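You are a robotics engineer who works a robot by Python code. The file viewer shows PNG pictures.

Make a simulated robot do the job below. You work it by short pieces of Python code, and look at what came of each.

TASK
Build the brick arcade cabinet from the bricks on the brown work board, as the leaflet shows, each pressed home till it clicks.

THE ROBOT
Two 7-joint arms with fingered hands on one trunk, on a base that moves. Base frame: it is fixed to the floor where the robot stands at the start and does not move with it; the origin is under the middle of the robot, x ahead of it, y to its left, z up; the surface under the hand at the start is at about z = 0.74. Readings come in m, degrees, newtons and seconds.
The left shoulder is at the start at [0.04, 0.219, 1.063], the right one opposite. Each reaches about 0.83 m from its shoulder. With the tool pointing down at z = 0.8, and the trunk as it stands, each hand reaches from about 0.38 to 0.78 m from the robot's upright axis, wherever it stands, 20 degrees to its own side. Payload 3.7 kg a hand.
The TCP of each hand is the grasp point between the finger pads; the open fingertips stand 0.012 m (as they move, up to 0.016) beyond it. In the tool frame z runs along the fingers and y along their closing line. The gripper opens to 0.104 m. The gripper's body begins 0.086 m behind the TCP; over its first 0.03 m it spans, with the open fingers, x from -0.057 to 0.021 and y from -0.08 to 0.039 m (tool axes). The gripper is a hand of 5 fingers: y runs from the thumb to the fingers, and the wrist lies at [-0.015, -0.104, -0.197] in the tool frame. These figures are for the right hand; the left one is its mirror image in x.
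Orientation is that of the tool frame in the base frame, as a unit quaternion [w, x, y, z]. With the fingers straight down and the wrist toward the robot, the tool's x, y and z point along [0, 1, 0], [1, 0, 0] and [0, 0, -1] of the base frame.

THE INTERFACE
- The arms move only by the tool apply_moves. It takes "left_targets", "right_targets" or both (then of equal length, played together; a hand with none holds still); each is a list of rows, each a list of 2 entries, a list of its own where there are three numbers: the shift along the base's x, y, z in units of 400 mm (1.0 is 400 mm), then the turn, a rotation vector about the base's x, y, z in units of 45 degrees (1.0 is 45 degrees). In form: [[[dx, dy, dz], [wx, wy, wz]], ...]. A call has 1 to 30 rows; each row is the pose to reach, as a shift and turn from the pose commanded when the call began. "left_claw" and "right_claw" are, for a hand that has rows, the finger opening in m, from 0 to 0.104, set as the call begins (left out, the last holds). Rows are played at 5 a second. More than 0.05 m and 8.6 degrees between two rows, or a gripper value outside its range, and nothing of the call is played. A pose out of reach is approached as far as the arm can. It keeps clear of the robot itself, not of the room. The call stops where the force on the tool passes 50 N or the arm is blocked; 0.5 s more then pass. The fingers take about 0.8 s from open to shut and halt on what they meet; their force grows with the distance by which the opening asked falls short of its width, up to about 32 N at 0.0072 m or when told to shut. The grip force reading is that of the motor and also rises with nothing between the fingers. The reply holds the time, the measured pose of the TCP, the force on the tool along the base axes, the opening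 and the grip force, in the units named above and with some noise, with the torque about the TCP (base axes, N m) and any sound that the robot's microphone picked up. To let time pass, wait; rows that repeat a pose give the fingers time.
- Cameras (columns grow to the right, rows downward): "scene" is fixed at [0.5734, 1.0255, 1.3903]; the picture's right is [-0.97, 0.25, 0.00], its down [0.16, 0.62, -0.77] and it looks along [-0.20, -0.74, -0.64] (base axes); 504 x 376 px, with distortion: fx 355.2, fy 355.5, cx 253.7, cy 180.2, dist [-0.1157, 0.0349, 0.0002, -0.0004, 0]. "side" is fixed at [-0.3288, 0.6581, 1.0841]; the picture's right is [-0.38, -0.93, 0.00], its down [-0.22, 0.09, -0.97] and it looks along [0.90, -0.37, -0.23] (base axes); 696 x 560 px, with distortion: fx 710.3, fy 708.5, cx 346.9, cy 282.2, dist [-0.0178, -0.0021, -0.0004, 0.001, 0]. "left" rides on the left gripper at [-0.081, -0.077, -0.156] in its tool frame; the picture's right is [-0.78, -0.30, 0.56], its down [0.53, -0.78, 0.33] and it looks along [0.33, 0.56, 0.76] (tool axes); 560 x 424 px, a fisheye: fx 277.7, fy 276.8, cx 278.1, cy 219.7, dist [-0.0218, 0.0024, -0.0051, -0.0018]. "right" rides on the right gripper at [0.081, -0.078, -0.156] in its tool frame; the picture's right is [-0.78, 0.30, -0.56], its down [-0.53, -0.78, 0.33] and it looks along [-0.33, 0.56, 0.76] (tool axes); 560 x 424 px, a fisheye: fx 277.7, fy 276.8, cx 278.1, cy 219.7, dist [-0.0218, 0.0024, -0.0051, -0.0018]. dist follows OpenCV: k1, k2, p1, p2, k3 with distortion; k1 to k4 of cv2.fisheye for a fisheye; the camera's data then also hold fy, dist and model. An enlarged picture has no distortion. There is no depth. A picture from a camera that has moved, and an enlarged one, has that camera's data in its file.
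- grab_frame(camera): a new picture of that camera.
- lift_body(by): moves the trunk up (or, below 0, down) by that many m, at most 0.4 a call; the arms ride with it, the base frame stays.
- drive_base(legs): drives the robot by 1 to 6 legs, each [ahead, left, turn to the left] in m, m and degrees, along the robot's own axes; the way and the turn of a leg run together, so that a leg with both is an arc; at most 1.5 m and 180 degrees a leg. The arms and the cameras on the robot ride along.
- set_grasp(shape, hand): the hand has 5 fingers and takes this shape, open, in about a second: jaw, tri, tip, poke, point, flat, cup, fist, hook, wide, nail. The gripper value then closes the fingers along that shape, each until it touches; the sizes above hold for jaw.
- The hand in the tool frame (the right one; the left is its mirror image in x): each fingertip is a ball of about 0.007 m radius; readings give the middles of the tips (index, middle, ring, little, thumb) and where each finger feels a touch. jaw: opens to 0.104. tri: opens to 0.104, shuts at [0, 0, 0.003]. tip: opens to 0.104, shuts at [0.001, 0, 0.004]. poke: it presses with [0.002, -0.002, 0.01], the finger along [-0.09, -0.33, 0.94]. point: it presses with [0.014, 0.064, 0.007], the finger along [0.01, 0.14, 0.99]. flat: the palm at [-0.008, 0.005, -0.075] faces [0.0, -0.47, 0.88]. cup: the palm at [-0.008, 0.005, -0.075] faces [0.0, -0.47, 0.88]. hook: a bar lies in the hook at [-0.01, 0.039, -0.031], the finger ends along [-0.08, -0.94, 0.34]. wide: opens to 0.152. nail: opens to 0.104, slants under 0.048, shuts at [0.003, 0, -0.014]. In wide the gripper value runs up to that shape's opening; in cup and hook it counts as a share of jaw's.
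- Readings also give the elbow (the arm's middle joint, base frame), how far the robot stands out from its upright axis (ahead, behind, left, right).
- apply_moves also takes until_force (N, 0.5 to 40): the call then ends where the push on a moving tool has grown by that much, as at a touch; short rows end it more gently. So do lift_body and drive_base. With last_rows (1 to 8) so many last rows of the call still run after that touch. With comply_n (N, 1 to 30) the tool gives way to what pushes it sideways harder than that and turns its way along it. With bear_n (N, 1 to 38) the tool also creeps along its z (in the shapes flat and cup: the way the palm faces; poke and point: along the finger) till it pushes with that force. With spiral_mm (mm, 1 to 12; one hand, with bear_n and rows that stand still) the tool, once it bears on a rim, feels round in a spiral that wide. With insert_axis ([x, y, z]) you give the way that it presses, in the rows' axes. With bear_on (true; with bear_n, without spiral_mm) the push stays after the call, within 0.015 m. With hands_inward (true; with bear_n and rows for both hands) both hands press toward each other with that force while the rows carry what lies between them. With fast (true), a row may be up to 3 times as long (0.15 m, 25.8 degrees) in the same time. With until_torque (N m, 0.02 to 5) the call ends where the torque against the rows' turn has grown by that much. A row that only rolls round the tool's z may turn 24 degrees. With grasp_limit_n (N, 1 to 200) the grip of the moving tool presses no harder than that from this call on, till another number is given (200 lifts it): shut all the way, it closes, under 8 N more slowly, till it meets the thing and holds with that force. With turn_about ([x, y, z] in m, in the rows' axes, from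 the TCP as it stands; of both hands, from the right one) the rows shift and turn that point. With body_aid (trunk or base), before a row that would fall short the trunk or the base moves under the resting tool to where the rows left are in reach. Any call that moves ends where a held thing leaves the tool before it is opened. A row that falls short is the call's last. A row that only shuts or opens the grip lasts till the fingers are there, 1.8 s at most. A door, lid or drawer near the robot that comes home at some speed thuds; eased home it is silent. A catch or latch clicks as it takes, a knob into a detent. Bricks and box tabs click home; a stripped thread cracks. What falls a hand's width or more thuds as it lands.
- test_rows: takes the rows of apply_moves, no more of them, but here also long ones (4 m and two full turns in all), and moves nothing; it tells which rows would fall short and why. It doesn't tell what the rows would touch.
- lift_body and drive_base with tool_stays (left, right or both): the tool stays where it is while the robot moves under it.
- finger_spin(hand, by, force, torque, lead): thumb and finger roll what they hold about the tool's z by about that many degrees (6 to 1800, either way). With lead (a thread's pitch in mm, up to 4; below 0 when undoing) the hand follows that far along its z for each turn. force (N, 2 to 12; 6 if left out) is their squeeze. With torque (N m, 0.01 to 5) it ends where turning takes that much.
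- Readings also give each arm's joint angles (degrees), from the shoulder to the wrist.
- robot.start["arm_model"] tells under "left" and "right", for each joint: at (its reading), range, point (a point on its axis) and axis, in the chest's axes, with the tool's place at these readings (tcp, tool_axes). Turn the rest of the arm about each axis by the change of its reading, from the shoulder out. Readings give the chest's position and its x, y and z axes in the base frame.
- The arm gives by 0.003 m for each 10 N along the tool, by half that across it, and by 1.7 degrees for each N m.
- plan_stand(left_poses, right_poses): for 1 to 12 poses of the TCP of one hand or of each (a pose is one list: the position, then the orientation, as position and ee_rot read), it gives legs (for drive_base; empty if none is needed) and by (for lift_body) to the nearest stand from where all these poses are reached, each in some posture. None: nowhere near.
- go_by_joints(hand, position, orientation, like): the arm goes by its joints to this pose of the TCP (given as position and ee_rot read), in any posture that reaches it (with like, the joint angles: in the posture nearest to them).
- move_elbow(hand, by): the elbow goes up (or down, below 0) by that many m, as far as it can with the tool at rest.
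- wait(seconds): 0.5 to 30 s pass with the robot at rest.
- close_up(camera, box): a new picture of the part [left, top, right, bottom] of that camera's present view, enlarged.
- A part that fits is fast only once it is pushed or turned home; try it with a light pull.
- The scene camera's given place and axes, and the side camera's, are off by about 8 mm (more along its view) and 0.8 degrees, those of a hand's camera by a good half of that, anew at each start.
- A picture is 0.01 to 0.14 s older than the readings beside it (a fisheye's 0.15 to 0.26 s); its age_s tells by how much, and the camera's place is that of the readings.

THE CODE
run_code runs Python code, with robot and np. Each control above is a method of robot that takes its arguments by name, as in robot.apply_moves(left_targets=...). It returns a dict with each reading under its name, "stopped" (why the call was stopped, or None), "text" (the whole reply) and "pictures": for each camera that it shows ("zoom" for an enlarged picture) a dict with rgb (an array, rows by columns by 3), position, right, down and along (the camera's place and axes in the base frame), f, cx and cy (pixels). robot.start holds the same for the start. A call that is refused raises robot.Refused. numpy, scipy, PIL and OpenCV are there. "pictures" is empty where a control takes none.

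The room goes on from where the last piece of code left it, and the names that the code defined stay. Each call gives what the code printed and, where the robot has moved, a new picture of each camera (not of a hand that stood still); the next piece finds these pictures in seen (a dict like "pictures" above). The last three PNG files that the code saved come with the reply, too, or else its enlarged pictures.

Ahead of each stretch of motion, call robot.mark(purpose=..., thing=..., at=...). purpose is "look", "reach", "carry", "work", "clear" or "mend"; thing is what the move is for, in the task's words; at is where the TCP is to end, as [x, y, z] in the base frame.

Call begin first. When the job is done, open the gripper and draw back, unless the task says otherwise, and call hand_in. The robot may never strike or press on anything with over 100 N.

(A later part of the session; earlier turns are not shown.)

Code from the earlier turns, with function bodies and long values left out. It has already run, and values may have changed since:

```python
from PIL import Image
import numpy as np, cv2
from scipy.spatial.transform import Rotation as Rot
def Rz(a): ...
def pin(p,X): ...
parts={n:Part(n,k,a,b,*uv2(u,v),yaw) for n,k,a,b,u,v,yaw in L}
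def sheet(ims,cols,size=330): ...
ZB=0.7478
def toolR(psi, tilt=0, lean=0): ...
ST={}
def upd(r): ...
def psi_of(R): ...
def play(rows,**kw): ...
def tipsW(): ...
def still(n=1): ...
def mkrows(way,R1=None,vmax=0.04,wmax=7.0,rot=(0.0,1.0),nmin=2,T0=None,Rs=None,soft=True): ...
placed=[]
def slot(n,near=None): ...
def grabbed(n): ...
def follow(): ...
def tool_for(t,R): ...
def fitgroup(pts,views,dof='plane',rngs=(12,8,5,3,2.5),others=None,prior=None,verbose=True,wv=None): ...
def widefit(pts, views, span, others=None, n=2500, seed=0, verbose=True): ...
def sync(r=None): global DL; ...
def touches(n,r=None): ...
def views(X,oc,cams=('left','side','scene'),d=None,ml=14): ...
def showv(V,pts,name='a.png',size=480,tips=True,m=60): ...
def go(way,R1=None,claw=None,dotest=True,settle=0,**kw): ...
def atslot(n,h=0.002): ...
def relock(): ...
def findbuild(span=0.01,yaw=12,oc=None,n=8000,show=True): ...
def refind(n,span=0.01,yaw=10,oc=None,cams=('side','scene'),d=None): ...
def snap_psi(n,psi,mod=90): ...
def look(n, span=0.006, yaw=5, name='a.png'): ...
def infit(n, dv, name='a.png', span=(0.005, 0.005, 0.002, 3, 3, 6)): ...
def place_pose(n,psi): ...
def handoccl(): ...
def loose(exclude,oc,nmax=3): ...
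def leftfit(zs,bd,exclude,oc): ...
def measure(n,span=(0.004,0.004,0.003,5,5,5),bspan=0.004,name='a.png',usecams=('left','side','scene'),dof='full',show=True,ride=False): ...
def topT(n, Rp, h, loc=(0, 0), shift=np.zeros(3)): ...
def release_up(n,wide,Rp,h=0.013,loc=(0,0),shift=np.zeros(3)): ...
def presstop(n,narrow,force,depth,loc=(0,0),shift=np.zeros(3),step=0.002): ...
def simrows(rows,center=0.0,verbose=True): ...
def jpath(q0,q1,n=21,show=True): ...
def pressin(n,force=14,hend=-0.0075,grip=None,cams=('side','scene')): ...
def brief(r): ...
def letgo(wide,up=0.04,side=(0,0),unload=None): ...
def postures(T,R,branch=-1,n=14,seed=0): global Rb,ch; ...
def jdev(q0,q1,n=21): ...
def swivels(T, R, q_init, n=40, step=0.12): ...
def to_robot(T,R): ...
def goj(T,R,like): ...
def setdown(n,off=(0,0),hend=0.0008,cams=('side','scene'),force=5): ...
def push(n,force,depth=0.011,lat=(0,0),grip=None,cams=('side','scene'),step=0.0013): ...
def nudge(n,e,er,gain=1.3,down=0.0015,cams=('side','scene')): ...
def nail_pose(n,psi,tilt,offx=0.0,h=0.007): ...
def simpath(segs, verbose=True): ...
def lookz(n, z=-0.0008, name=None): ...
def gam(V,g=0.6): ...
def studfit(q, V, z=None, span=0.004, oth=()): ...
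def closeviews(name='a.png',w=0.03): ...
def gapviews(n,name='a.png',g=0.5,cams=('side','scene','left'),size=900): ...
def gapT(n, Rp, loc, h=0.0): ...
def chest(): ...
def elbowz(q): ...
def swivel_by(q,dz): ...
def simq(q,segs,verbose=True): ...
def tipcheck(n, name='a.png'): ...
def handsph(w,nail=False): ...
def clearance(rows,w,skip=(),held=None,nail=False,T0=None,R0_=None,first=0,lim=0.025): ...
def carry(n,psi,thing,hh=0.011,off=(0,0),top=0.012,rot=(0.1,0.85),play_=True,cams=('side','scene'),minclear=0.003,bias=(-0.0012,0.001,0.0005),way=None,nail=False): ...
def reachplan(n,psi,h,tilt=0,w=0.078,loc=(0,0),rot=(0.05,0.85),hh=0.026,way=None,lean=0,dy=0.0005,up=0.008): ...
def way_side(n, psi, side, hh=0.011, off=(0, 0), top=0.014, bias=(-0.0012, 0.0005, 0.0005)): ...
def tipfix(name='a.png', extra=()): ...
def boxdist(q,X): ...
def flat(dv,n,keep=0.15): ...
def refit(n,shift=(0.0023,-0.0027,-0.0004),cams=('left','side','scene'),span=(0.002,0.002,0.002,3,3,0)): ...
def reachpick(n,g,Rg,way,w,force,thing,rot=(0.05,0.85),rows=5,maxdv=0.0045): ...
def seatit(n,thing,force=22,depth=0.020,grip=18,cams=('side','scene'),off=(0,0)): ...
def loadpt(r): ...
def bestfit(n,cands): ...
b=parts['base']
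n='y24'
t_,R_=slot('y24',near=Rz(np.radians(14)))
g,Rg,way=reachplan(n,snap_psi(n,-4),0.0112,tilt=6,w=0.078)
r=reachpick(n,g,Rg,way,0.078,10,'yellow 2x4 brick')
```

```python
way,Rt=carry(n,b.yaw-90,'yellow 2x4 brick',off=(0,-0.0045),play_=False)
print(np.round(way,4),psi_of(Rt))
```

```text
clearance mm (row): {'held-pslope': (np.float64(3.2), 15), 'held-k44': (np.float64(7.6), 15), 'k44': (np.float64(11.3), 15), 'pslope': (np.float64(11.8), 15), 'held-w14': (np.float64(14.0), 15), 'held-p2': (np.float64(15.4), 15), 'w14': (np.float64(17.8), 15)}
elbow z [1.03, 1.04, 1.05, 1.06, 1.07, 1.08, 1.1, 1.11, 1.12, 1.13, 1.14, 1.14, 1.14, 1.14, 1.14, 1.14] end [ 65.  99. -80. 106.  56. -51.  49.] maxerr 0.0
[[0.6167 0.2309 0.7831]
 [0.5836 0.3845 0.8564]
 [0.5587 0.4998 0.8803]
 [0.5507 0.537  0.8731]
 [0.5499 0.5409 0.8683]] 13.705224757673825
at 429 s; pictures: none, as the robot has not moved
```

```python
e=carry(n,b.yaw-90,'yellow 2x4 brick',off=(0,-0.0045))
print(ST['left_grip_width'],ST['left_gripper_force'])
```

```text
clearance mm (row): {'held-pslope': (np.float64(3.2), 15), 'held-k44': (np.float64(7.6), 15), 'k44': (np.float64(11.3), 15), 'pslope': (np.float64(11.8), 15), 'held-w14': (np.float64(14.0), 15), 'held-p2': (np.float64(15.4), 15), 'w14': (np.float64(17.8), 15)}
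elbow z [1.03, 1.04, 1.05, 1.06, 1.07, 1.08, 1.1, 1.11, 1.12, 1.13, 1.14, 1.14, 1.14, 1.14, 1.14, 1.14] end [ 65.  99. -80. 106.  56. -51.  49.] maxerr 0.0
t 432.7 F [-1.1, -1.1, -0.2] w 0.058 g 9.7 q [64, 99, -78, 106, 57, -51, 48]    touch
   T [0.5496 0.5428 0.8683] err mm [-0.3  1.9  0.1] roterr [ 0.1  -0.02  0.04] elbow [0.1752, 0.5951, 1.1423]
base [0.548  0.5441] yaw 104.12 moved [-0.1  0. ] -0.1 med 0.44
scores [3.96, 3.96, 3.96] y24 [0.5496 0.5414 0.8551] yaw 13.39 tilt [ 0. -1.] fit [(211, 0.46), (197, 0.46)]
OFFSET from its place (cols,back,up) mm [ 0.93 -3.01 11.32] turn deg [ 1.01 -0.21 -0.73]
0.058 9.7
at 433 s; pictures: scene, left, side, a.png
```

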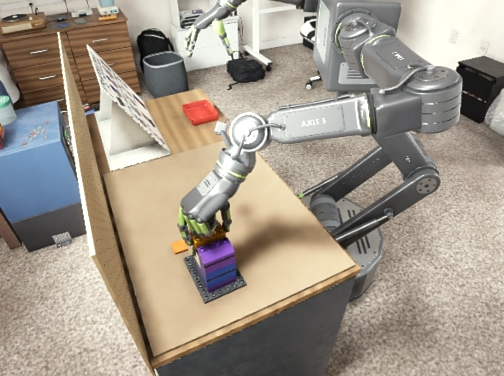

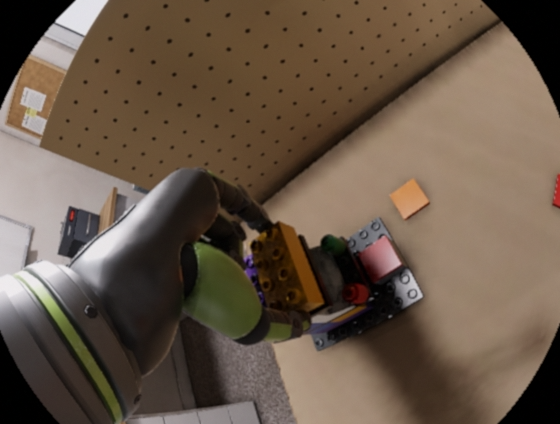

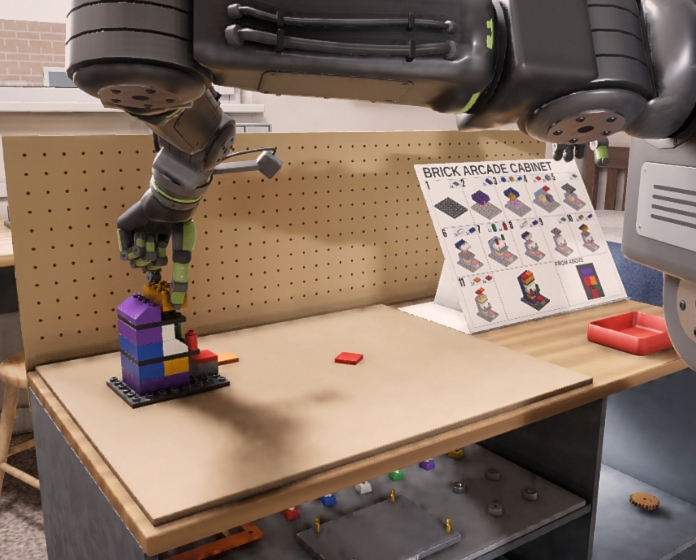

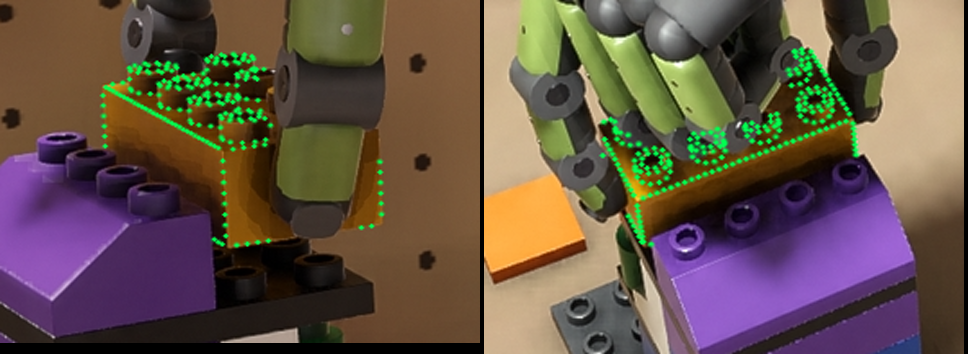

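```python
ok=seatit(n,'yellow 2x4 brick',off=(0,-0.0002)); print(ok)
```

```text
t 435.0 F [0.4, 0.4, 1.6] w 0.0577 g 10.2 q [63, 100, -79, 106, 58, -49, 49] stopped in row 8 (left hand): the force on the tool changed by as much as was asked; the c   touch
TCP from seated pose [ 0.1 -0.8  3.2]
base [0.5478 0.5432] yaw 104.12 moved [-0.1 -0.8] -0.0 med 0.41
scores [4.18, 4.18, 4.18] y24 [0.5478 0.5436 0.8474] yaw 14.40 tilt [-0.2 -0.4] fit [(207, 0.42), (179, 0.39)]
OFFSET from its place (cols,back,up) mm [0.1  0.32 3.58] turn deg [ 0.35 -0.26  0.28]
tips in part frame mm [[35.6, 1.1, 8.9], [-39.6, 1.4, 9.3]] touch [[30.9, 1.5, 8.3], [-33.6, 1.7, 9.5]]
t 438.2 F [1.5, 0.3, 5.9] w 0.0559 g 18.4 q [62, 99, -79, 105, 56, -48, 50] stopped in row 12 (left hand): the force on the tool changed by as much as was asked; the  ['heard: click']  touch
base [0.5485 0.5435] yaw 104.31 moved [0.7 0.3] 0.2 med 0.40
scores [4.06, 4.06, 4.06] y24 [0.5485 0.5438 0.844 ] yaw 14.71 tilt [-0.3 -0.4] fit [(191, 0.47), (161, 0.38)]
OFFSET from its place (cols,back,up) mm [0.13 0.31 0.25] turn deg [ 0.3  -0.38  0.4 ]
tips in part frame mm [[35.3, 1.6, 7.4], [-39.1, 0.6, 7.0]] touch [[31.7, 0.9, 6.3], [-32.5, 0.7, 7.9]]
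[0.02, -0.04, -0.01]
True
at 438 s; pictures: scene, left, side, a.png
```

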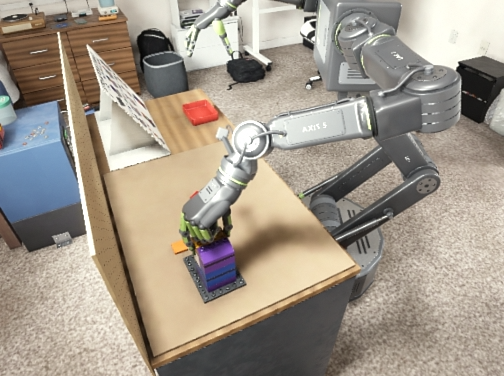

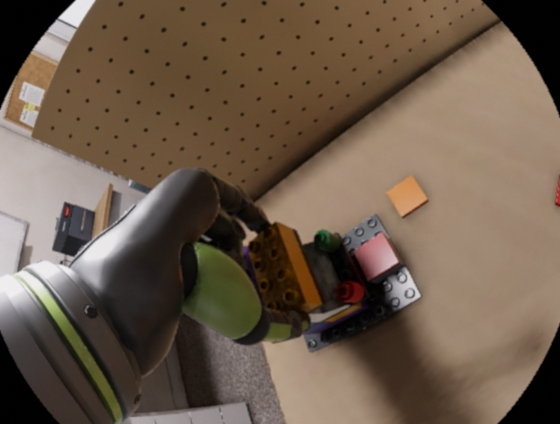

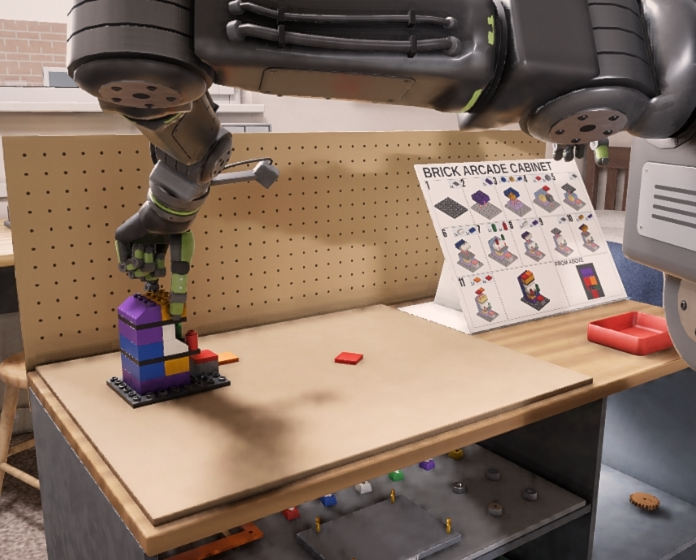

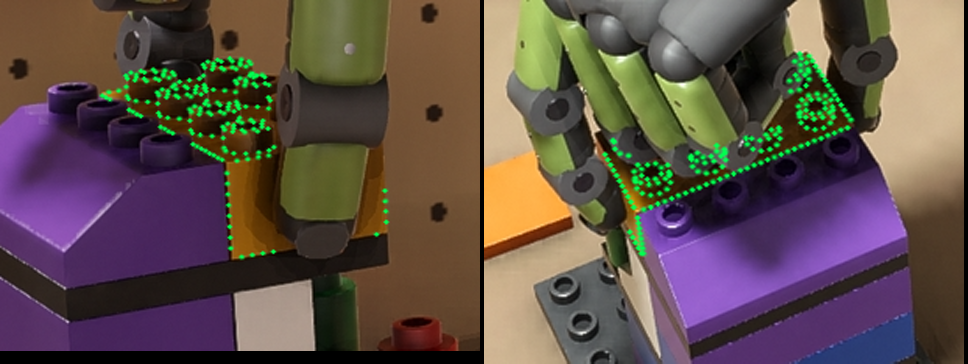

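```python
robot.mark(purpose='clear',thing='yellow 2x4 brick',at=(ST['T']+[0,0,0.03]).tolist())
r=letgo(0.078,up=0.03,unload=0)
print(ST['left_grip_width'],ST['left_gripper_force'],'touch' in r['text'])
placed.append(n); relock()
VF=findbuild(0.004,3,oc=handoccl(),show=True)
n='orange'; V=refind(n,0.004,4)
showv(V,[parts[n]],tips=False,name='b.png')
```

```text
t 439.7 F [0.0, 0.2, 0.5] w 0.0793 g 0.1 q [63, 101, -75, 106, 60, -52, 46]    
0.0793 0.1 False
base [0.5478 0.5436] yaw 104.29 moved [-0.7  0.1] -0.0 med 0.46
orange [0.6148 0.4567 0.7478] yaw 12.24 tilt [0. 0.] fit [(53, 0.14), (78, 0.2)]
   moved [ 0.1 -0. ] 0.1
at 440 s; pictures: scene, left, side, a.png, b.png
```

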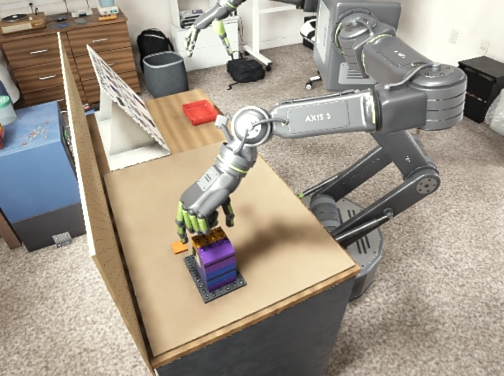

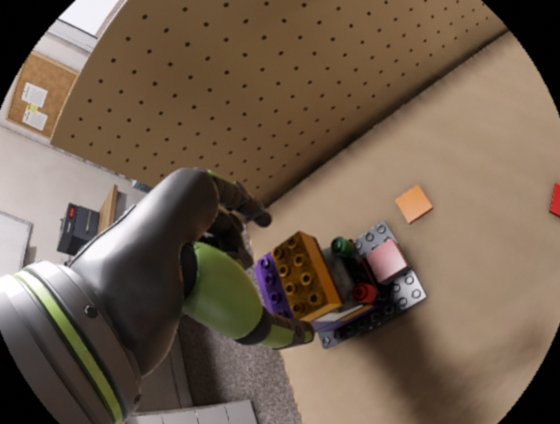

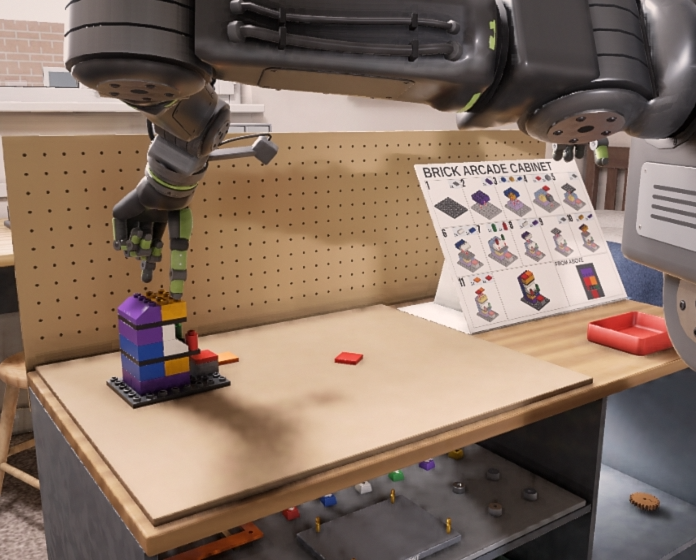

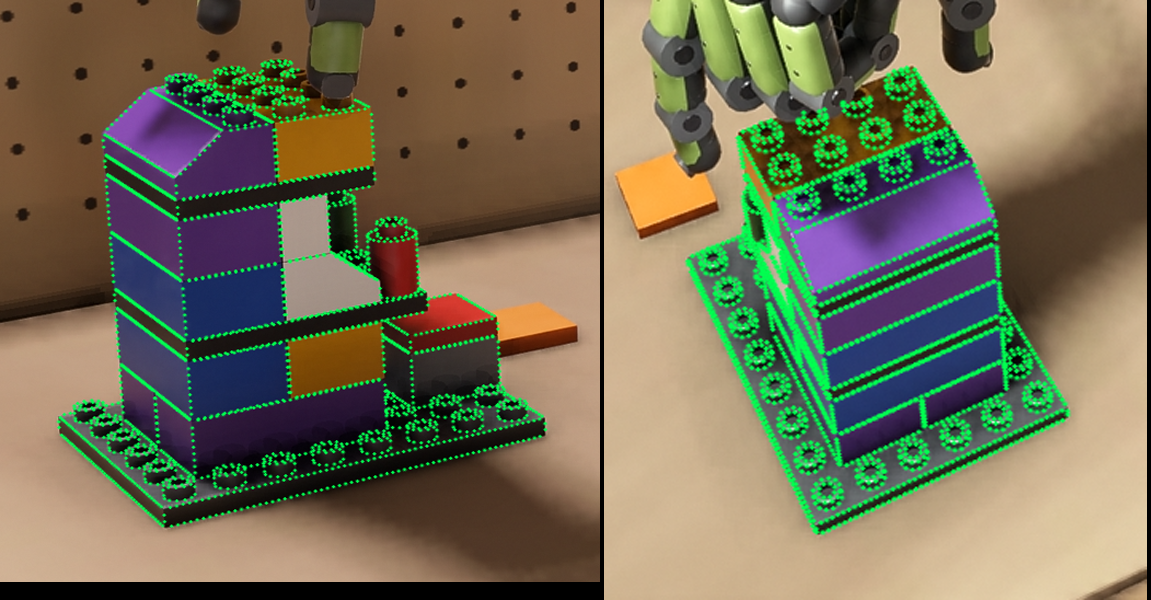

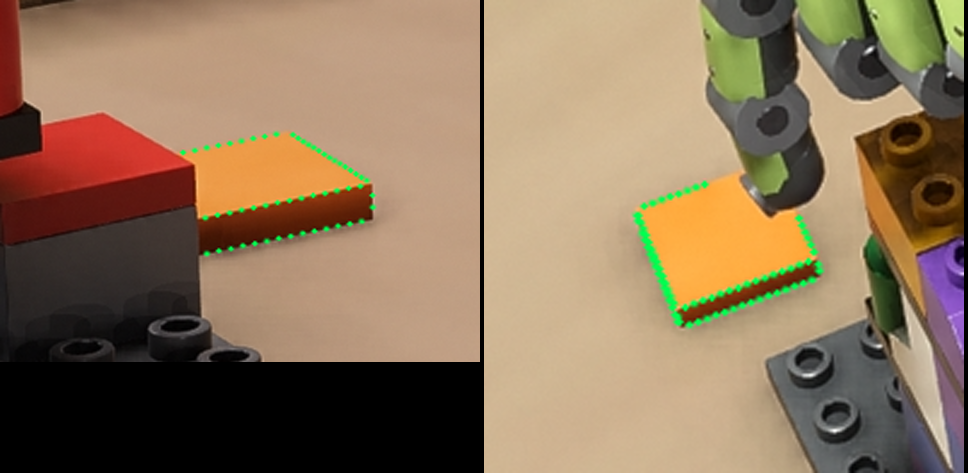

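```python
q=parts[n]; psi=snap_psi(n,12); Rg=toolR(psi,0)
mid=np.array([-0.002,0,-0.014]); g=q.t+[0,0,0.007]-Rg@mid; hov=g+[0,0,0.022]; T0=ST['T'].copy(); print(T0,g,psi)
d=hov-T0
way=[np.r_[(T0+0.35*d)[:2],T0[2]+0.002],np.r_[(T0+0.85*d)[:2],T0[2]-0.028],np.r_[(T0+1.0*d)[:2],T0[2]-0.08],hov]
rows=mkrows(way,Rg,rot=(0.05,0.7)); print(len(rows))
clearance(rows,0.042,nail=True); clearance(rows[:4],0.104); simq(ST['left_joint angles'],[(way,Rg,dict(rot=(0.05,0.7))),([g],Rg,{})])
clearance(mkrows([g],Rg,T0=hov,Rs=Rg),0.042,nail=True,T0=hov,R0_=Rg)
t_,R_=slot(n,near=q.R); Rt_=toolR(b.yaw-90,0); T_=t_+[0,0,0.0036+0.007]-Rt_@mid
clearance([[[0,0,0],[0,0,0]]],0.032,nail=True,T0=T_,R0_=Rt_,skip=(n,))
print(t_)
```

```text
[0.54959827 0.5445805  0.88232435] [0.6143362  0.45861782 0.74078644] 12.243970972892217
12
clearance mm (row): {'orange': (np.float64(18.1), 11), 'y24': (np.float64(22.1), 0), 'rgreen': (np.float64(23.0), 11), 'redA': (np.float64(23.4), 9), 'grey': (np.float64(23.7), 11), 'k45': (np.float64(24.1), 11)}
clearance mm (row): {'y24': (np.float64(18.6), 1)}
   12 rows; end q [ 55.  79. -80.  93.  46. -43.  63.] elbow [0.27 0.56 1.08] err 0.0 j6 max -43 max step 4.0
   5 rows; end q [ 53.  77. -81.  90.  44. -40.  65.] elbow [0.27 0.56 1.07] err 0.0 j6 max -40 max step 1.0
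clearance mm (row): {'orange': (np.float64(1.9), 4), 'base': (np.float64(10.7), 4), 'redA': (np.float64(18.8), 4), 'rgreen': (np.float64(19.5), 4), 'k45': (np.float64(21.2), 4), 'grey': (np.float64(21.3), 4), 'y24': (np.float64(24.4), 4)}
clearance mm (row): {'y24': (np.float64(-3.8), 0), 'pslope': (np.float64(8.2), 0), 'k44': (np.float64(15.1), 0), 'w14': (np.float64(21.6), 0)}
[0.56327435 0.54753927 0.863     ]
at 440 s; pictures: none, as the robot has not moved
```

```python
assert ST['left_gripper_force']<1
robot.mark(purpose='reach',thing='orange tile',at=g.tolist())
r=robot.set_grasp(shape='nail',hand='left'); upd(r); sync(); brief(r)
r=go(way,Rg,claw=0.042,rot=(0.05,0.7),settle=2)
print(ST['left_fingertips'])
dv,dyaw=look(n,name='b.png'); dv=flat(dv,n,0.4); print(dv*1000,dyaw)
print(nail_pose(n,psi,0))
```

```text
t 440.6 F [-0.2, 0.1, -0.7] w 0.0897 g 0.1 q [63, 101, -75, 106, 60, -52, 46]    
t 443.6 F [-0.4, -0.2, 0.4] w 0.0422 g 0.1 q [53, 80, -78, 94, 46, -44, 63]    
   T [0.6123 0.458  0.7626] err mm [-2.  -0.6 -0.2] roterr [0.09 0.29 0.16] elbow [0.261, 0.5647, 1.0829]
[[-0.0008, 0.0278, -0.0134], [0.009, -0.0046, -0.0469], [0.025, -0.0066, -0.0545], [0.0373, -0.0085, -0.0622], [-0.0009, -0.0288, -0.0144]]
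fixed cams: moved [ 0. -0.] -0.2 med 0.24
hand cam: part seen at [-1.6  0.3  0.4] -0.1 med 0.34
[-1.54376602  0.39500228  0.16492338] -0.0674564342729056
(array([0.61506871, 0.45760001, 0.74088644]), array([[-0.21207484,  0.97725343,  0.        ],
       [ 0.97725343,  0.21207484,  0.        ],
       [ 0.        ,  0.        , -1.        ]]))
at 444 s; pictures: scene, left, side, b.png
```

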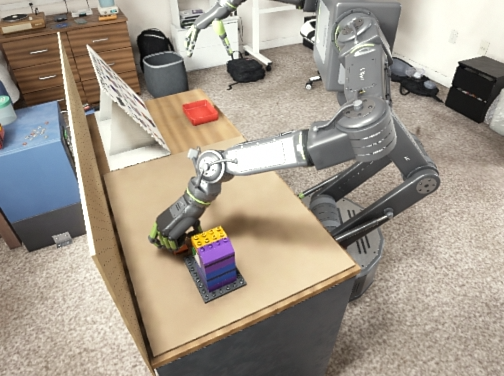

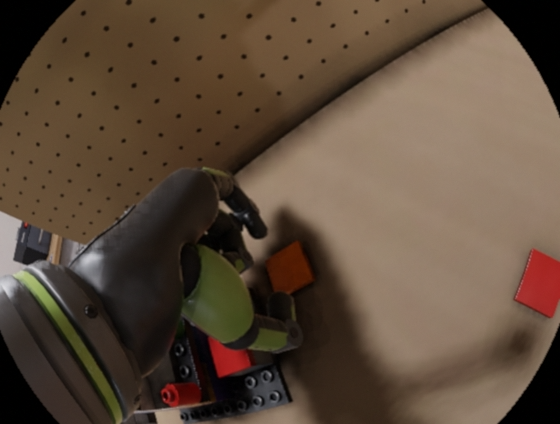

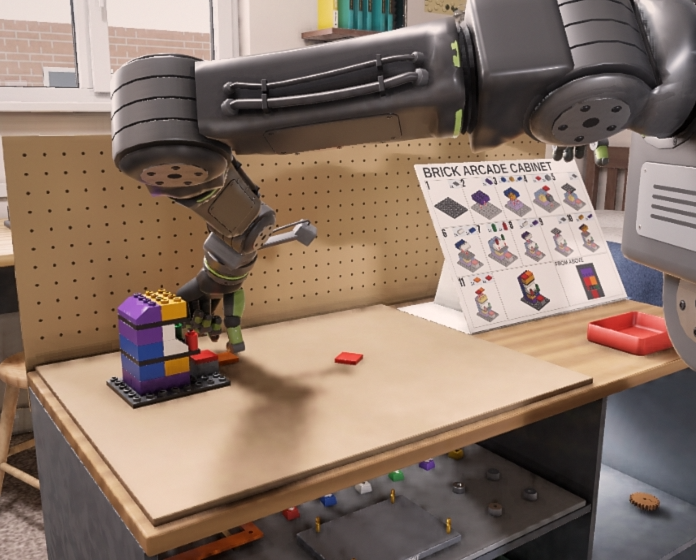

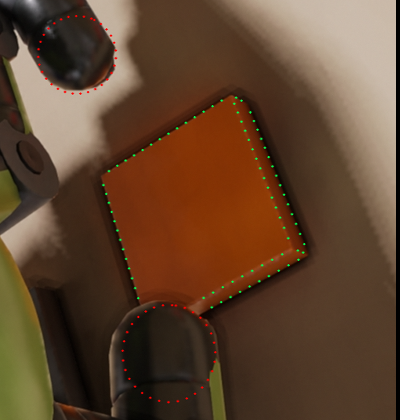

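```python
g,Rg=nail_pose(n,psi,0); g=g+dv*[1,1,0]; T0=ST['T'].copy()
Tc=hov.copy()  # commanded pose
d=g-T0; print(d*1000)
wv=(np.degrees(Rot.from_matrix(Rg@ST['R'].T).as_rotvec())/45)
rows=[]
for f,z in [(0.5,-0.005),(1,-0.010),(1,-0.0145),(1,d[2]+0.004),(1,d[2]+0.002),(1,d[2]+0.0005),(1,d[2]-0.001),(1,d[2]-0.002),(1,d[2]-0.003),(1,d[2]-0.004),(1,d[2]-0.005)]:
    rows.append([[d[0]*f/0.4,d[1]*f/0.4,z/0.4],[0,0,0]])
print(np.round([r_[0][2]*400 for r_ in rows],1))
print(ST['T'],ST['left_position'])
```

```text
[ 1.21743998e+00  1.48287884e-02 -2.17137491e+01]
[ -5.  -10.  -14.5 -17.7 -19.7 -21.2 -22.7 -23.7 -24.7 -25.7 -26.7]
[0.6123075  0.45798019 0.76260019] [0.6101, 0.461, 0.7638]
at 444 s; pictures: none, as the robot has not moved
```

```python
r=play(rows,until_force=3); sync()
print('tips z over board mm',(tipsW()[[0,4]][:,2]-ZB)*1000, 'in tile frame',((tipsW()[[0,4]]-dv*[1,1,0]-q.t)@q.R*1000).round(1))
assert r['stopped'], 'no touch'
tw=((tipsW()[[0,4]]-dv*[1,1,0]-q.t)@q.R*1000)
assert tw[:,2].max()<9.5 and np.abs(tw.mean(0)[:2]).max()<2.5
r=play(still(5),left_claw=0.0,grasp_limit_n=5,bear_n=3); sync()
print(ST['left_fingertips'],ST['left_grip_width'],ST['left_gripper_force'],ST['left_touch'])
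print('in tile frame',((tipsW()[[0,4]]-dv*[1,1,0]-q.t)@q.R*1000).round(1))
t_before=q.t.copy()
infit(n,dv,span=(0.005,0.005,0.003,12,12,8))
```

```text
t 446.3 F [0.7, -0.2, 2.1] w 0.0422 g 0.1 q [51, 78, -78, 91, 44, -41, 65] stopped in row 11 (left hand): the force on the tool changed by as much as was asked; the    touch
tips z over board mm [6.27883412 7.41938362] in tile frame [[ 28.2   0.3   6.3]
 [-28.4   0.2   7.4]]
t 448.4 F [-0.2, 0.3, 1.5] w 0.0265 g 5.8 q [51, 78, -78, 91, 44, -41, 65]    touch
[[-0.0027, 0.0201, -0.0139], [0.0086, -0.0026, -0.0556], [0.0252, -0.0061, -0.063], [0.0372, -0.0067, -0.0689], [-0.0014, -0.0218, -0.0155]] 0.0265 5.8 [[-0.0028, 0.0151, -0.0124], None, None, None, [-0.001, -0.0163, -0.0096]]
in tile frame [[ 20.9  -0.1   5.9]
 [-21.    1.    7.7]]
orange [0.6154 0.4598 0.7449] yaw 9.81 tilt [ -1.6 -15.1] fit [(35, 0.34)]
tips in part frame mm [[18.8, 0.4, 7.5], [-22.8, 1.0, 12.5]] touch [[13.7, -0.3, 6.6], [-17.8, 0.0, 6.2]]
at 448 s; pictures: scene, left, side, a.png
```

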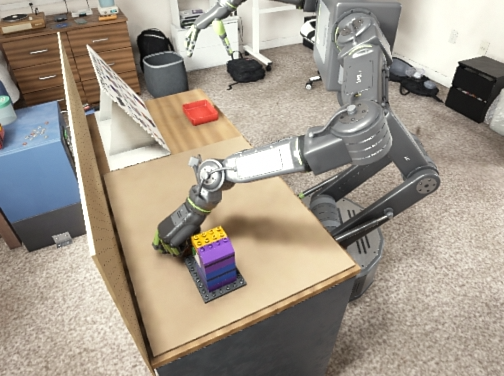

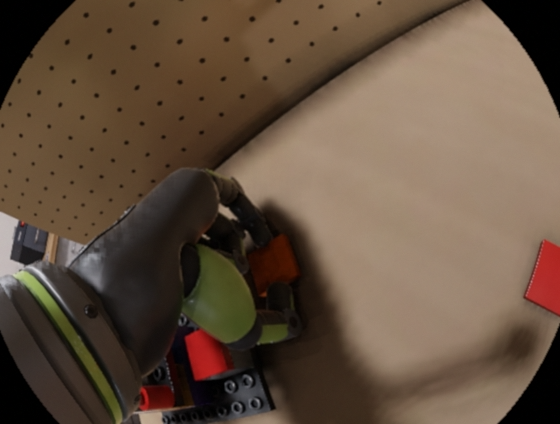

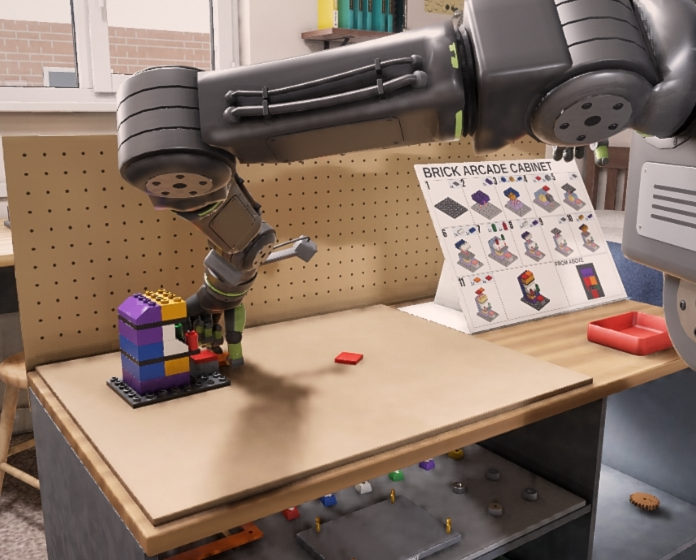

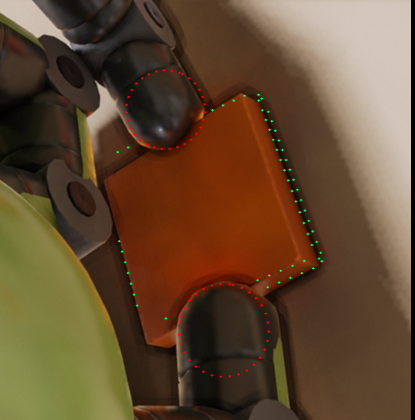

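```python
q=parts[n]; q.t=t_before.copy(); q.R=Rz(np.radians(12.24))
X=np.array([t_before+[a,c,d] for a in(-0.035,0.035) for c in(-0.025,0.025) for d in(-0.002,0.02)])
V=gam(views(X,None,('left','side','scene'),ml=4),0.55); ims=[]
for z,zz,_ in V:
    im=z['rgb'].copy(); uv=pin(zz,X); lo=np.maximum(uv.min(0)-5,0).astype(int); hi=(uv.max(0)+5).astype(int); im=im[lo[1]:hi[1],lo[0]:hi[0]]
    sc=660/max(im.shape[:2]); ims.append(cv2.resize(im,None,fx=sc,fy=sc,interpolation=cv2.INTER_CUBIC))
Image.fromarray(sheet(ims,3,660)).save('a.png')
```

```text
at 448 s; pictures: a.png
```

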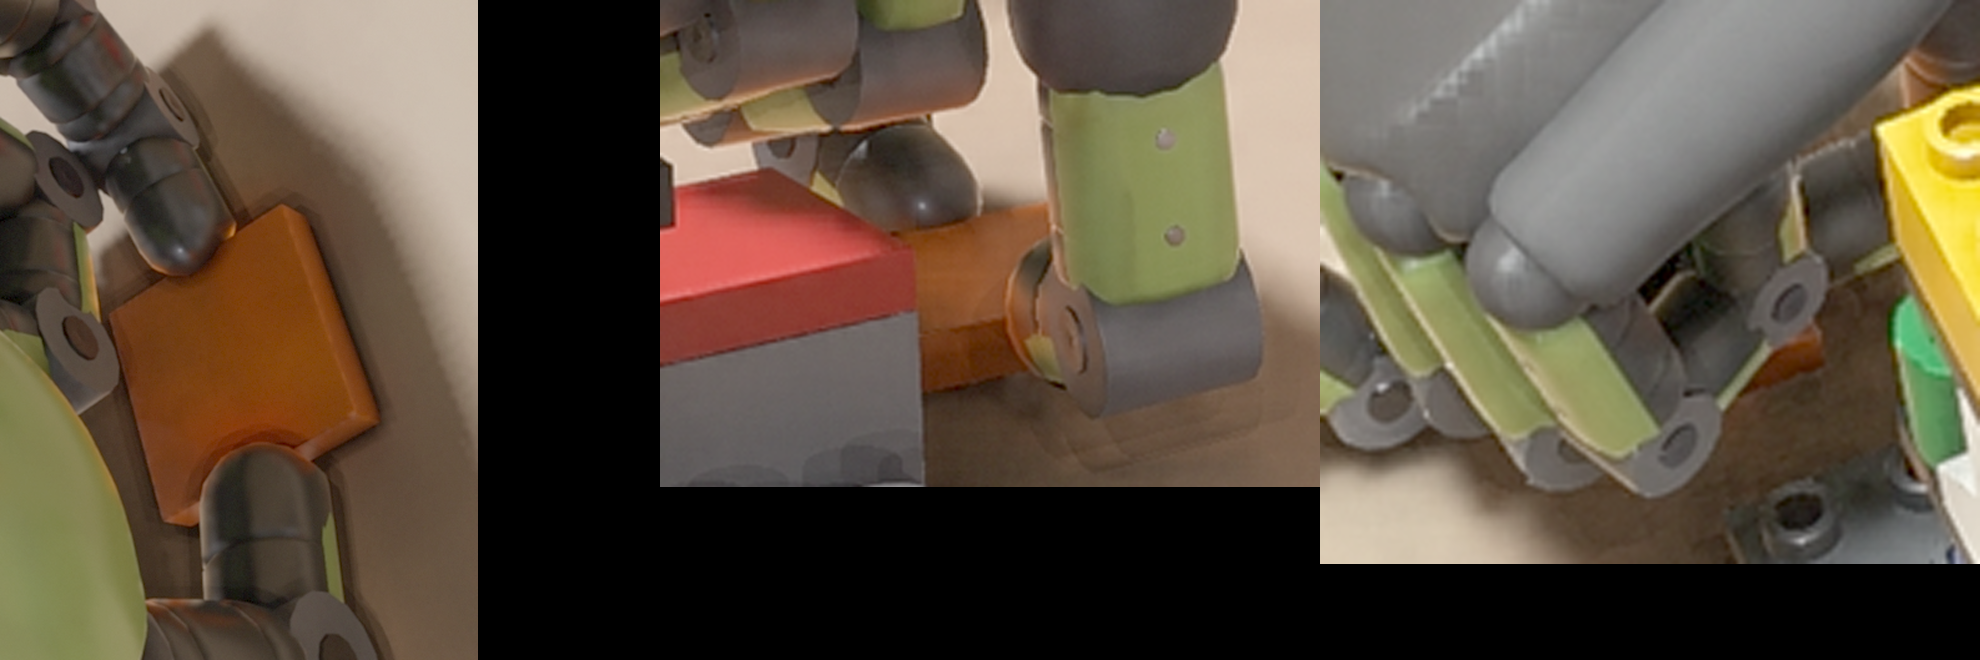

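```python
oc=handoccl(); q.t=t_before+dv*[1,1,0]; q.R=Rz(np.radians(12.24))
VL=gam(views(q.corners(),oc,('left',),ml=15),0.6)
widefit([q],VL,[0.003,0.003,0,0,0,6],n=4000,verbose=False); fitgroup([q],VL,'plane',rngs=(4,3,2.5))
touches(n); showv(VL,[q],size=600,m=60)
print(q.t-t_before)
```

```text
orange [0.6125 0.4577 0.7478] yaw 11.85 tilt [0. 0.] fit [(53, 0.23)]
tips in part frame mm [[21.4, -0.8, 5.9], [-20.5, 0.1, 7.7]] touch [[16.4, -0.9, 4.4], [-15.0, 0.6, 1.8]]
[-0.00225484  0.00106417  0.        ]
at 448 s; pictures: a.png
```

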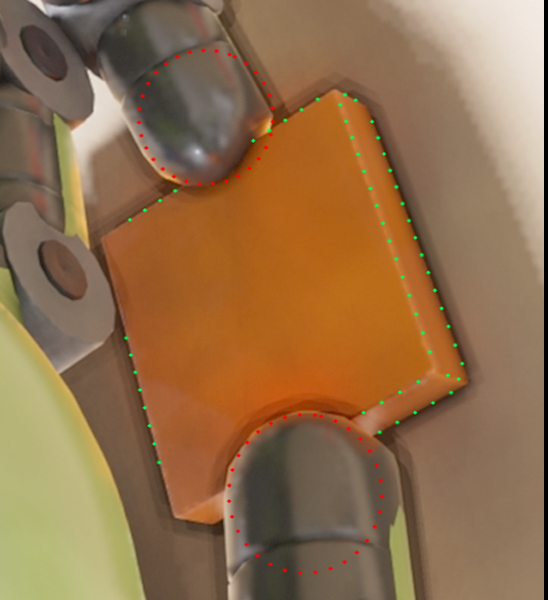

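```python
grabbed(n); Tt,Rt=place_pose(n,b.yaw-90); T0=ST['T'].copy(); hov=Tt+[0,0,0.012]+np.array([-0.0012,0.001,0.0005]); d=hov-T0; print(d,psi_of(Rt))
way=[T0+[0,0,0.02],T0+[0.0,0.001,0.075],np.r_[(T0+0.15*d)[:2],hov[2]+0.002],np.r_[(T0+0.65*d)[:2],hov[2]+0.012],np.r_[(T0+0.97*d)[:2],hov[2]+0.005],hov]
w_,Rt=carry(n,b.yaw-90,'orange tile',way=way,rot=(0.3,0.9),play_=False,nail=True)
rows=mkrows(way,Rt,rot=(0.3,0.9)); print(np.round([np.array(r_[0])*400 for r_ in rows],1))
```

```text
[-0.05051497  0.09084621  0.12771356] 14.9111676174891
clearance mm (row): {'y24': (np.float64(4.0), 11), 'held-y24': (np.float64(8.6), 11), 'held-pslope': (np.float64(8.9), 11), 'pslope': (np.float64(12.8), 11), 'k44': (np.float64(23.2), 11), 'held-redA': (np.float64(24.1), 2)}
elbow z [1.07, 1.08, 1.09, 1.1, 1.11, 1.12, 1.13, 1.14, 1.14, 1.14, 1.14, 1.14] end [ 60.  99. -74. 100.  67. -45.  44.] maxerr 0.0
[[  0.    0.    4.8]
 [  0.    0.   18.3]
 [  0.    0.2  43.4]
 [ -0.    1.1  78.2]
 [ -3.7   7.2 116. ]
 [-18.1  32.5 136.6]
 [-33.5  60.2 139.7]
 [-43.7  78.5 136.9]
 [-48.9  88.  132.8]
 [-50.3  90.4 129. ]
 [-50.5  90.8 127.9]
 [-50.5  90.8 127.7]]
at 448 s; pictures: none, as the robot has not moved
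```

```python
rows=mkrows(way,Rt,rot=(0.3,0.9))
pre=[[[0,0,z/0.4],[0,0,0]] for z in (0.004,0.012,0.024)]
rows=pre+rows[2:]+[rows[-1]]*2
robot.mark(purpose='carry',thing='orange tile',at=Tt.tolist())
r=play(rows); 
if r['stopped']: print(r['text'])
sync(); follow(); print(ST['left_grip_width'],ST['left_gripper_force'],(ST['T']-hov)*1000)
e=measure(n,span=(0.004,0.004,0.003,25,8,6),usecams=('side','scene'))
```

```text
t 451.5 F [0.6, -0.1, -0.3] w 0.0257 g 4.6 q [57, 99, -72, 100, 67, -45, 44]    touch
0.0257 4.6 [-0.41814523 -1.03208248  0.47342927]
base [0.5477 0.5436] yaw 104.31 moved [-0. -0.] 0.0 med 0.42
scores [3.44, 3.87, 3.8] orange [0.5639 0.5481 0.8742] yaw 14.10 tilt [ 1.6 -6.5] fit [(48, 0.2), (7, 0.96)]
OFFSET from its place (cols,back,up) mm [ 0.77  0.35 11.19] turn deg [ 6.71  0.   -0.22]
at 452 s; pictures: scene, left, side, a.png
```

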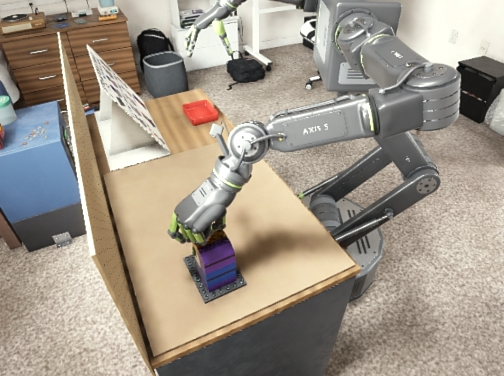

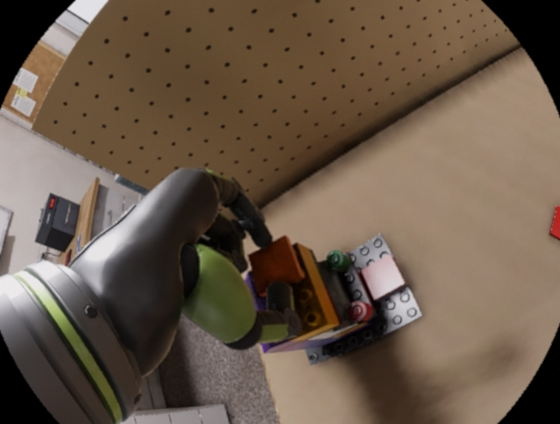

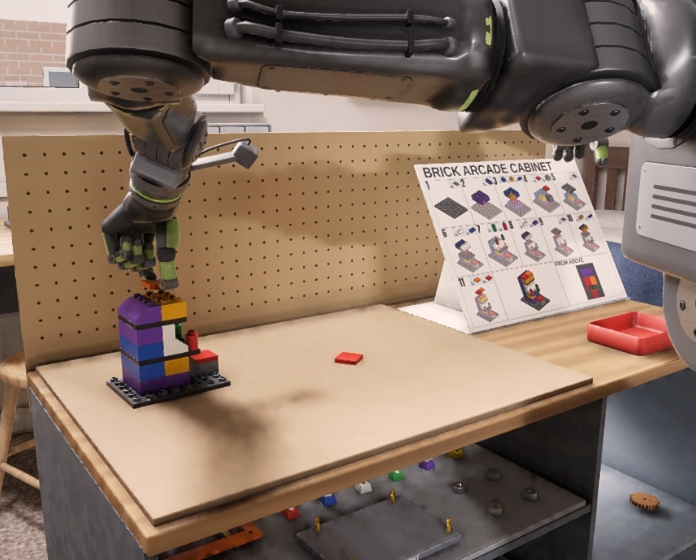

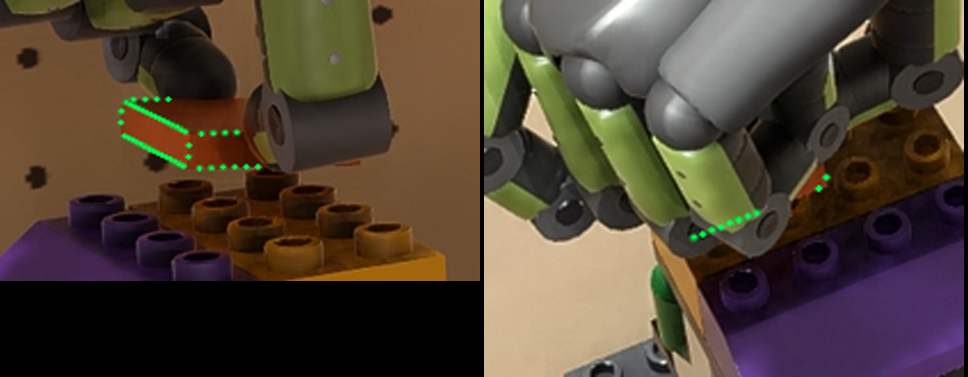

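```python
def relfit(n,ref=('y24',),name='a.png'):
    # hand camera: the held tile against the bricks under it
    q=parts[n]; oc=handoccl(); bd=[parts[k] for k in placed]; 
    cor=np.vstack([q.corners()]+[parts[k].corners() for k in ref])
    VL=gam(views(cor,oc,('left',),ml=10),0.55)
    keep={k:(p.t.copy(),p.R.copy()) for k,p in parts.items()}
    G=[parts[k] for k in ref]; oth=[p for k,p in parts.items() if k not in ref]
    t0=G[0].t.copy()
    widefit(G,VL,[0.003,0.003,0,0,0,0.5],n=2500,others=oth,verbose=False)
    m=fitgroup(G,VL,'plane',rngs=(4,3,2.5),others=oth,verbose=False,prior=(0.01,0.01,0.0005,1,1,0.003))
    D=G[0].t-t0; print('ref seen at',(D*1000).round(1),'dyaw %.2f'%(G[0].yaw-np.degrees(np.arctan2(keep[ref[0]][1][1,0],keep[ref[0]][1][0,0]))),'med %.2f'%m)
    return VL,keep,D
VL,keep,D=relfit(n)
q.t=q.t+D; showv(VL,[parts['y24'],q],size=800,m=20)
for k,(t,R) in keep.items(): parts[k].t=t.copy(); parts[k].R=R.copy()
```

```text
ref seen at [-2.3  0.2  0. ] dyaw 0.15 med 0.51
at 452 s; pictures: a.png
```

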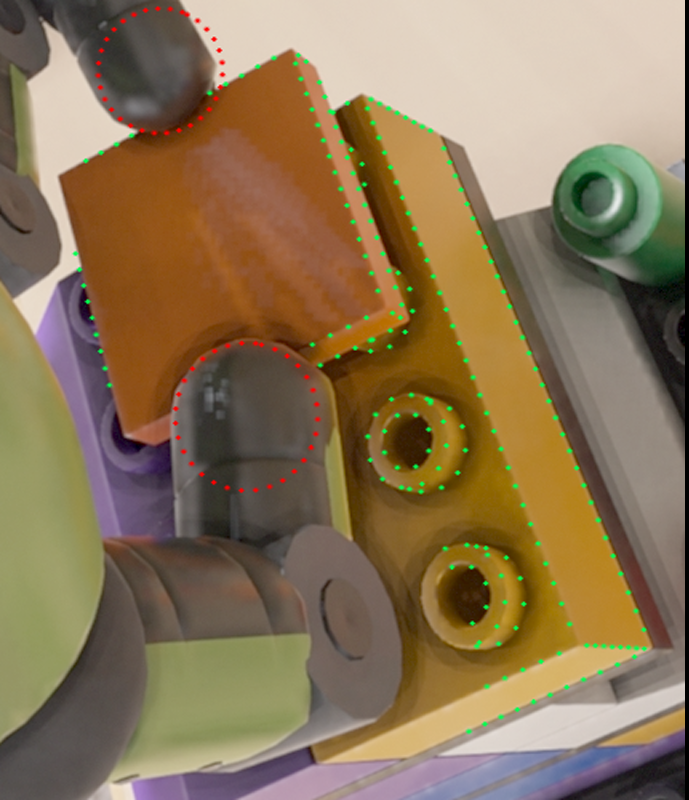

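```python
def jointfit(n,ref=('y24',),name='a.png',span=(0.002,0.002,0.002,6,4,3),show=True):
    q=parts[n]; VL,keep,D=relfit(n,ref)
    for k,(t,R) in keep.items(): parts[k].t=t.copy(); parts[k].R=R.copy()
    z,zz,oc=VL[0]; z2=dict(zz); z2['position']=np.asarray(zz['position'])-D
    oc2=handoccl()
    V=[(z,z2,oc)]+gam(views(q.corners(),oc2,('side',),ml=25),0.7)
    oth=[p for p in parts.values() if p is not q]
    widefit([q],V,list(span),n=3000,others=oth,verbose=False); fitgroup([q],V,'full',rngs=(4,3,2.5),others=oth)
    t_,R_=slot(n,near=q.R); Rm=parts['base'].R@Rz(-np.pi/2)
    e=(q.t-t_)@Rm; er=np.degrees(Rot.from_matrix(q.R@R_.T).as_rotvec())@Rm
    print('OFFSET (cols,back,up)',(e*1000).round(2),'turn',er.round(2))
    print('tips rel. slot',((tipsW()[[0,4]]-D-t_)@Rm*1000).round(1).tolist())
    if show: showv(V,[q]+[parts[k] for k in ref],name,size=640,m=20,tips=False)
    return e,er,D
e,er,D=jointfit(n)
```

```text
ref seen at [-2.3  0.2  0. ] dyaw 0.15 med 0.52
orange [0.564  0.548  0.8741] yaw 14.13 tilt [ 2.  -6.8] fit [(63, 0.18), (48, 0.25)]
OFFSET (cols,back,up) [ 0.87  0.29 11.07] turn [ 7.09  0.26 -0.2 ]
tips rel. slot [[21.6, -1.3, 18.1], [-19.9, -0.3, 20.6]]
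at 452 s; pictures: a.png
```

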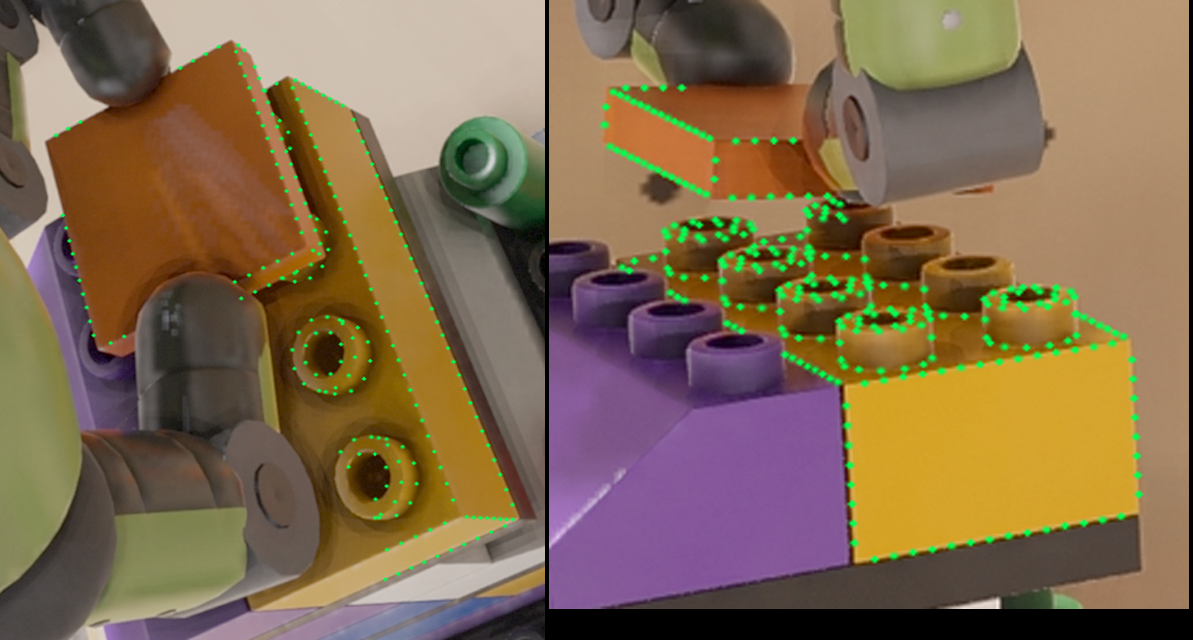

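```python
robot.mark(purpose='work',thing='orange tile',at=(ST['T']-[0,0,0.008]).tolist())
grabbed(n); t_,R_=slot(n,near=q.R); Tt,Rt=tool_for(t_+[0,0,0.003],R_)
clearance([[[0,0,0],[0,0,0]]],0.032,nail=True,T0=Tt,R0_=Rt,skip=(n,))
e,er=setdown(n,hend=0.0005,force=3.5,cams=('side','scene'))
e,er,D=jointfit(n)
```

```text
clearance mm (row): {'y24': (np.float64(-3.2), 0), 'pslope': (np.float64(8.2), 0), 'k44': (np.float64(15.4), 0), 'w14': (np.float64(21.9), 0)}
t 453.6 F [0.7, 0.0, 1.1] w 0.0264 g 5.0 q [56, 101, -74, 98, 76, -37, 40] stopped in row 8 (left hand): the force on the tool changed by as much as was asked; the c   touch
TCP from seated pose [0.1 0.3 3. ]
base [0.5478 0.5434] yaw 104.37 moved [ 0.1 -0.2] 0.1 med 0.40
scores [3.67, 3.68, 3.68] orange [0.5619 0.5476 0.8671] yaw 14.10 tilt [-0.6  1. ] fit [(48, 0.22)]
OFFSET from its place (cols,back,up) mm [-1.36  0.54  4.07] turn deg [-1.09 -0.33 -0.26]
tips in part frame mm [[20.1, -0.0, 5.9], [-21.4, 0.8, 8.4]] touch [[15.3, 3.2, 3.1], [-15.5, 0.6, 1.9]]
ref seen at [-2.   0.6  0. ] dyaw 0.11 med 0.48
orange [0.5631 0.5473 0.8666] yaw 14.42 tilt [-0.3  0.8] fit [(63, 0.24), (45, 0.4)]
OFFSET (cols,back,up) [-0.22 -0.08  3.57] turn [-0.88 -0.1   0.05]
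tips rel. slot [[20.5, -0.6, 10.0], [-21.0, 0.4, 12.4]]
at 454 s; pictures: scene, left, side, a.png
```

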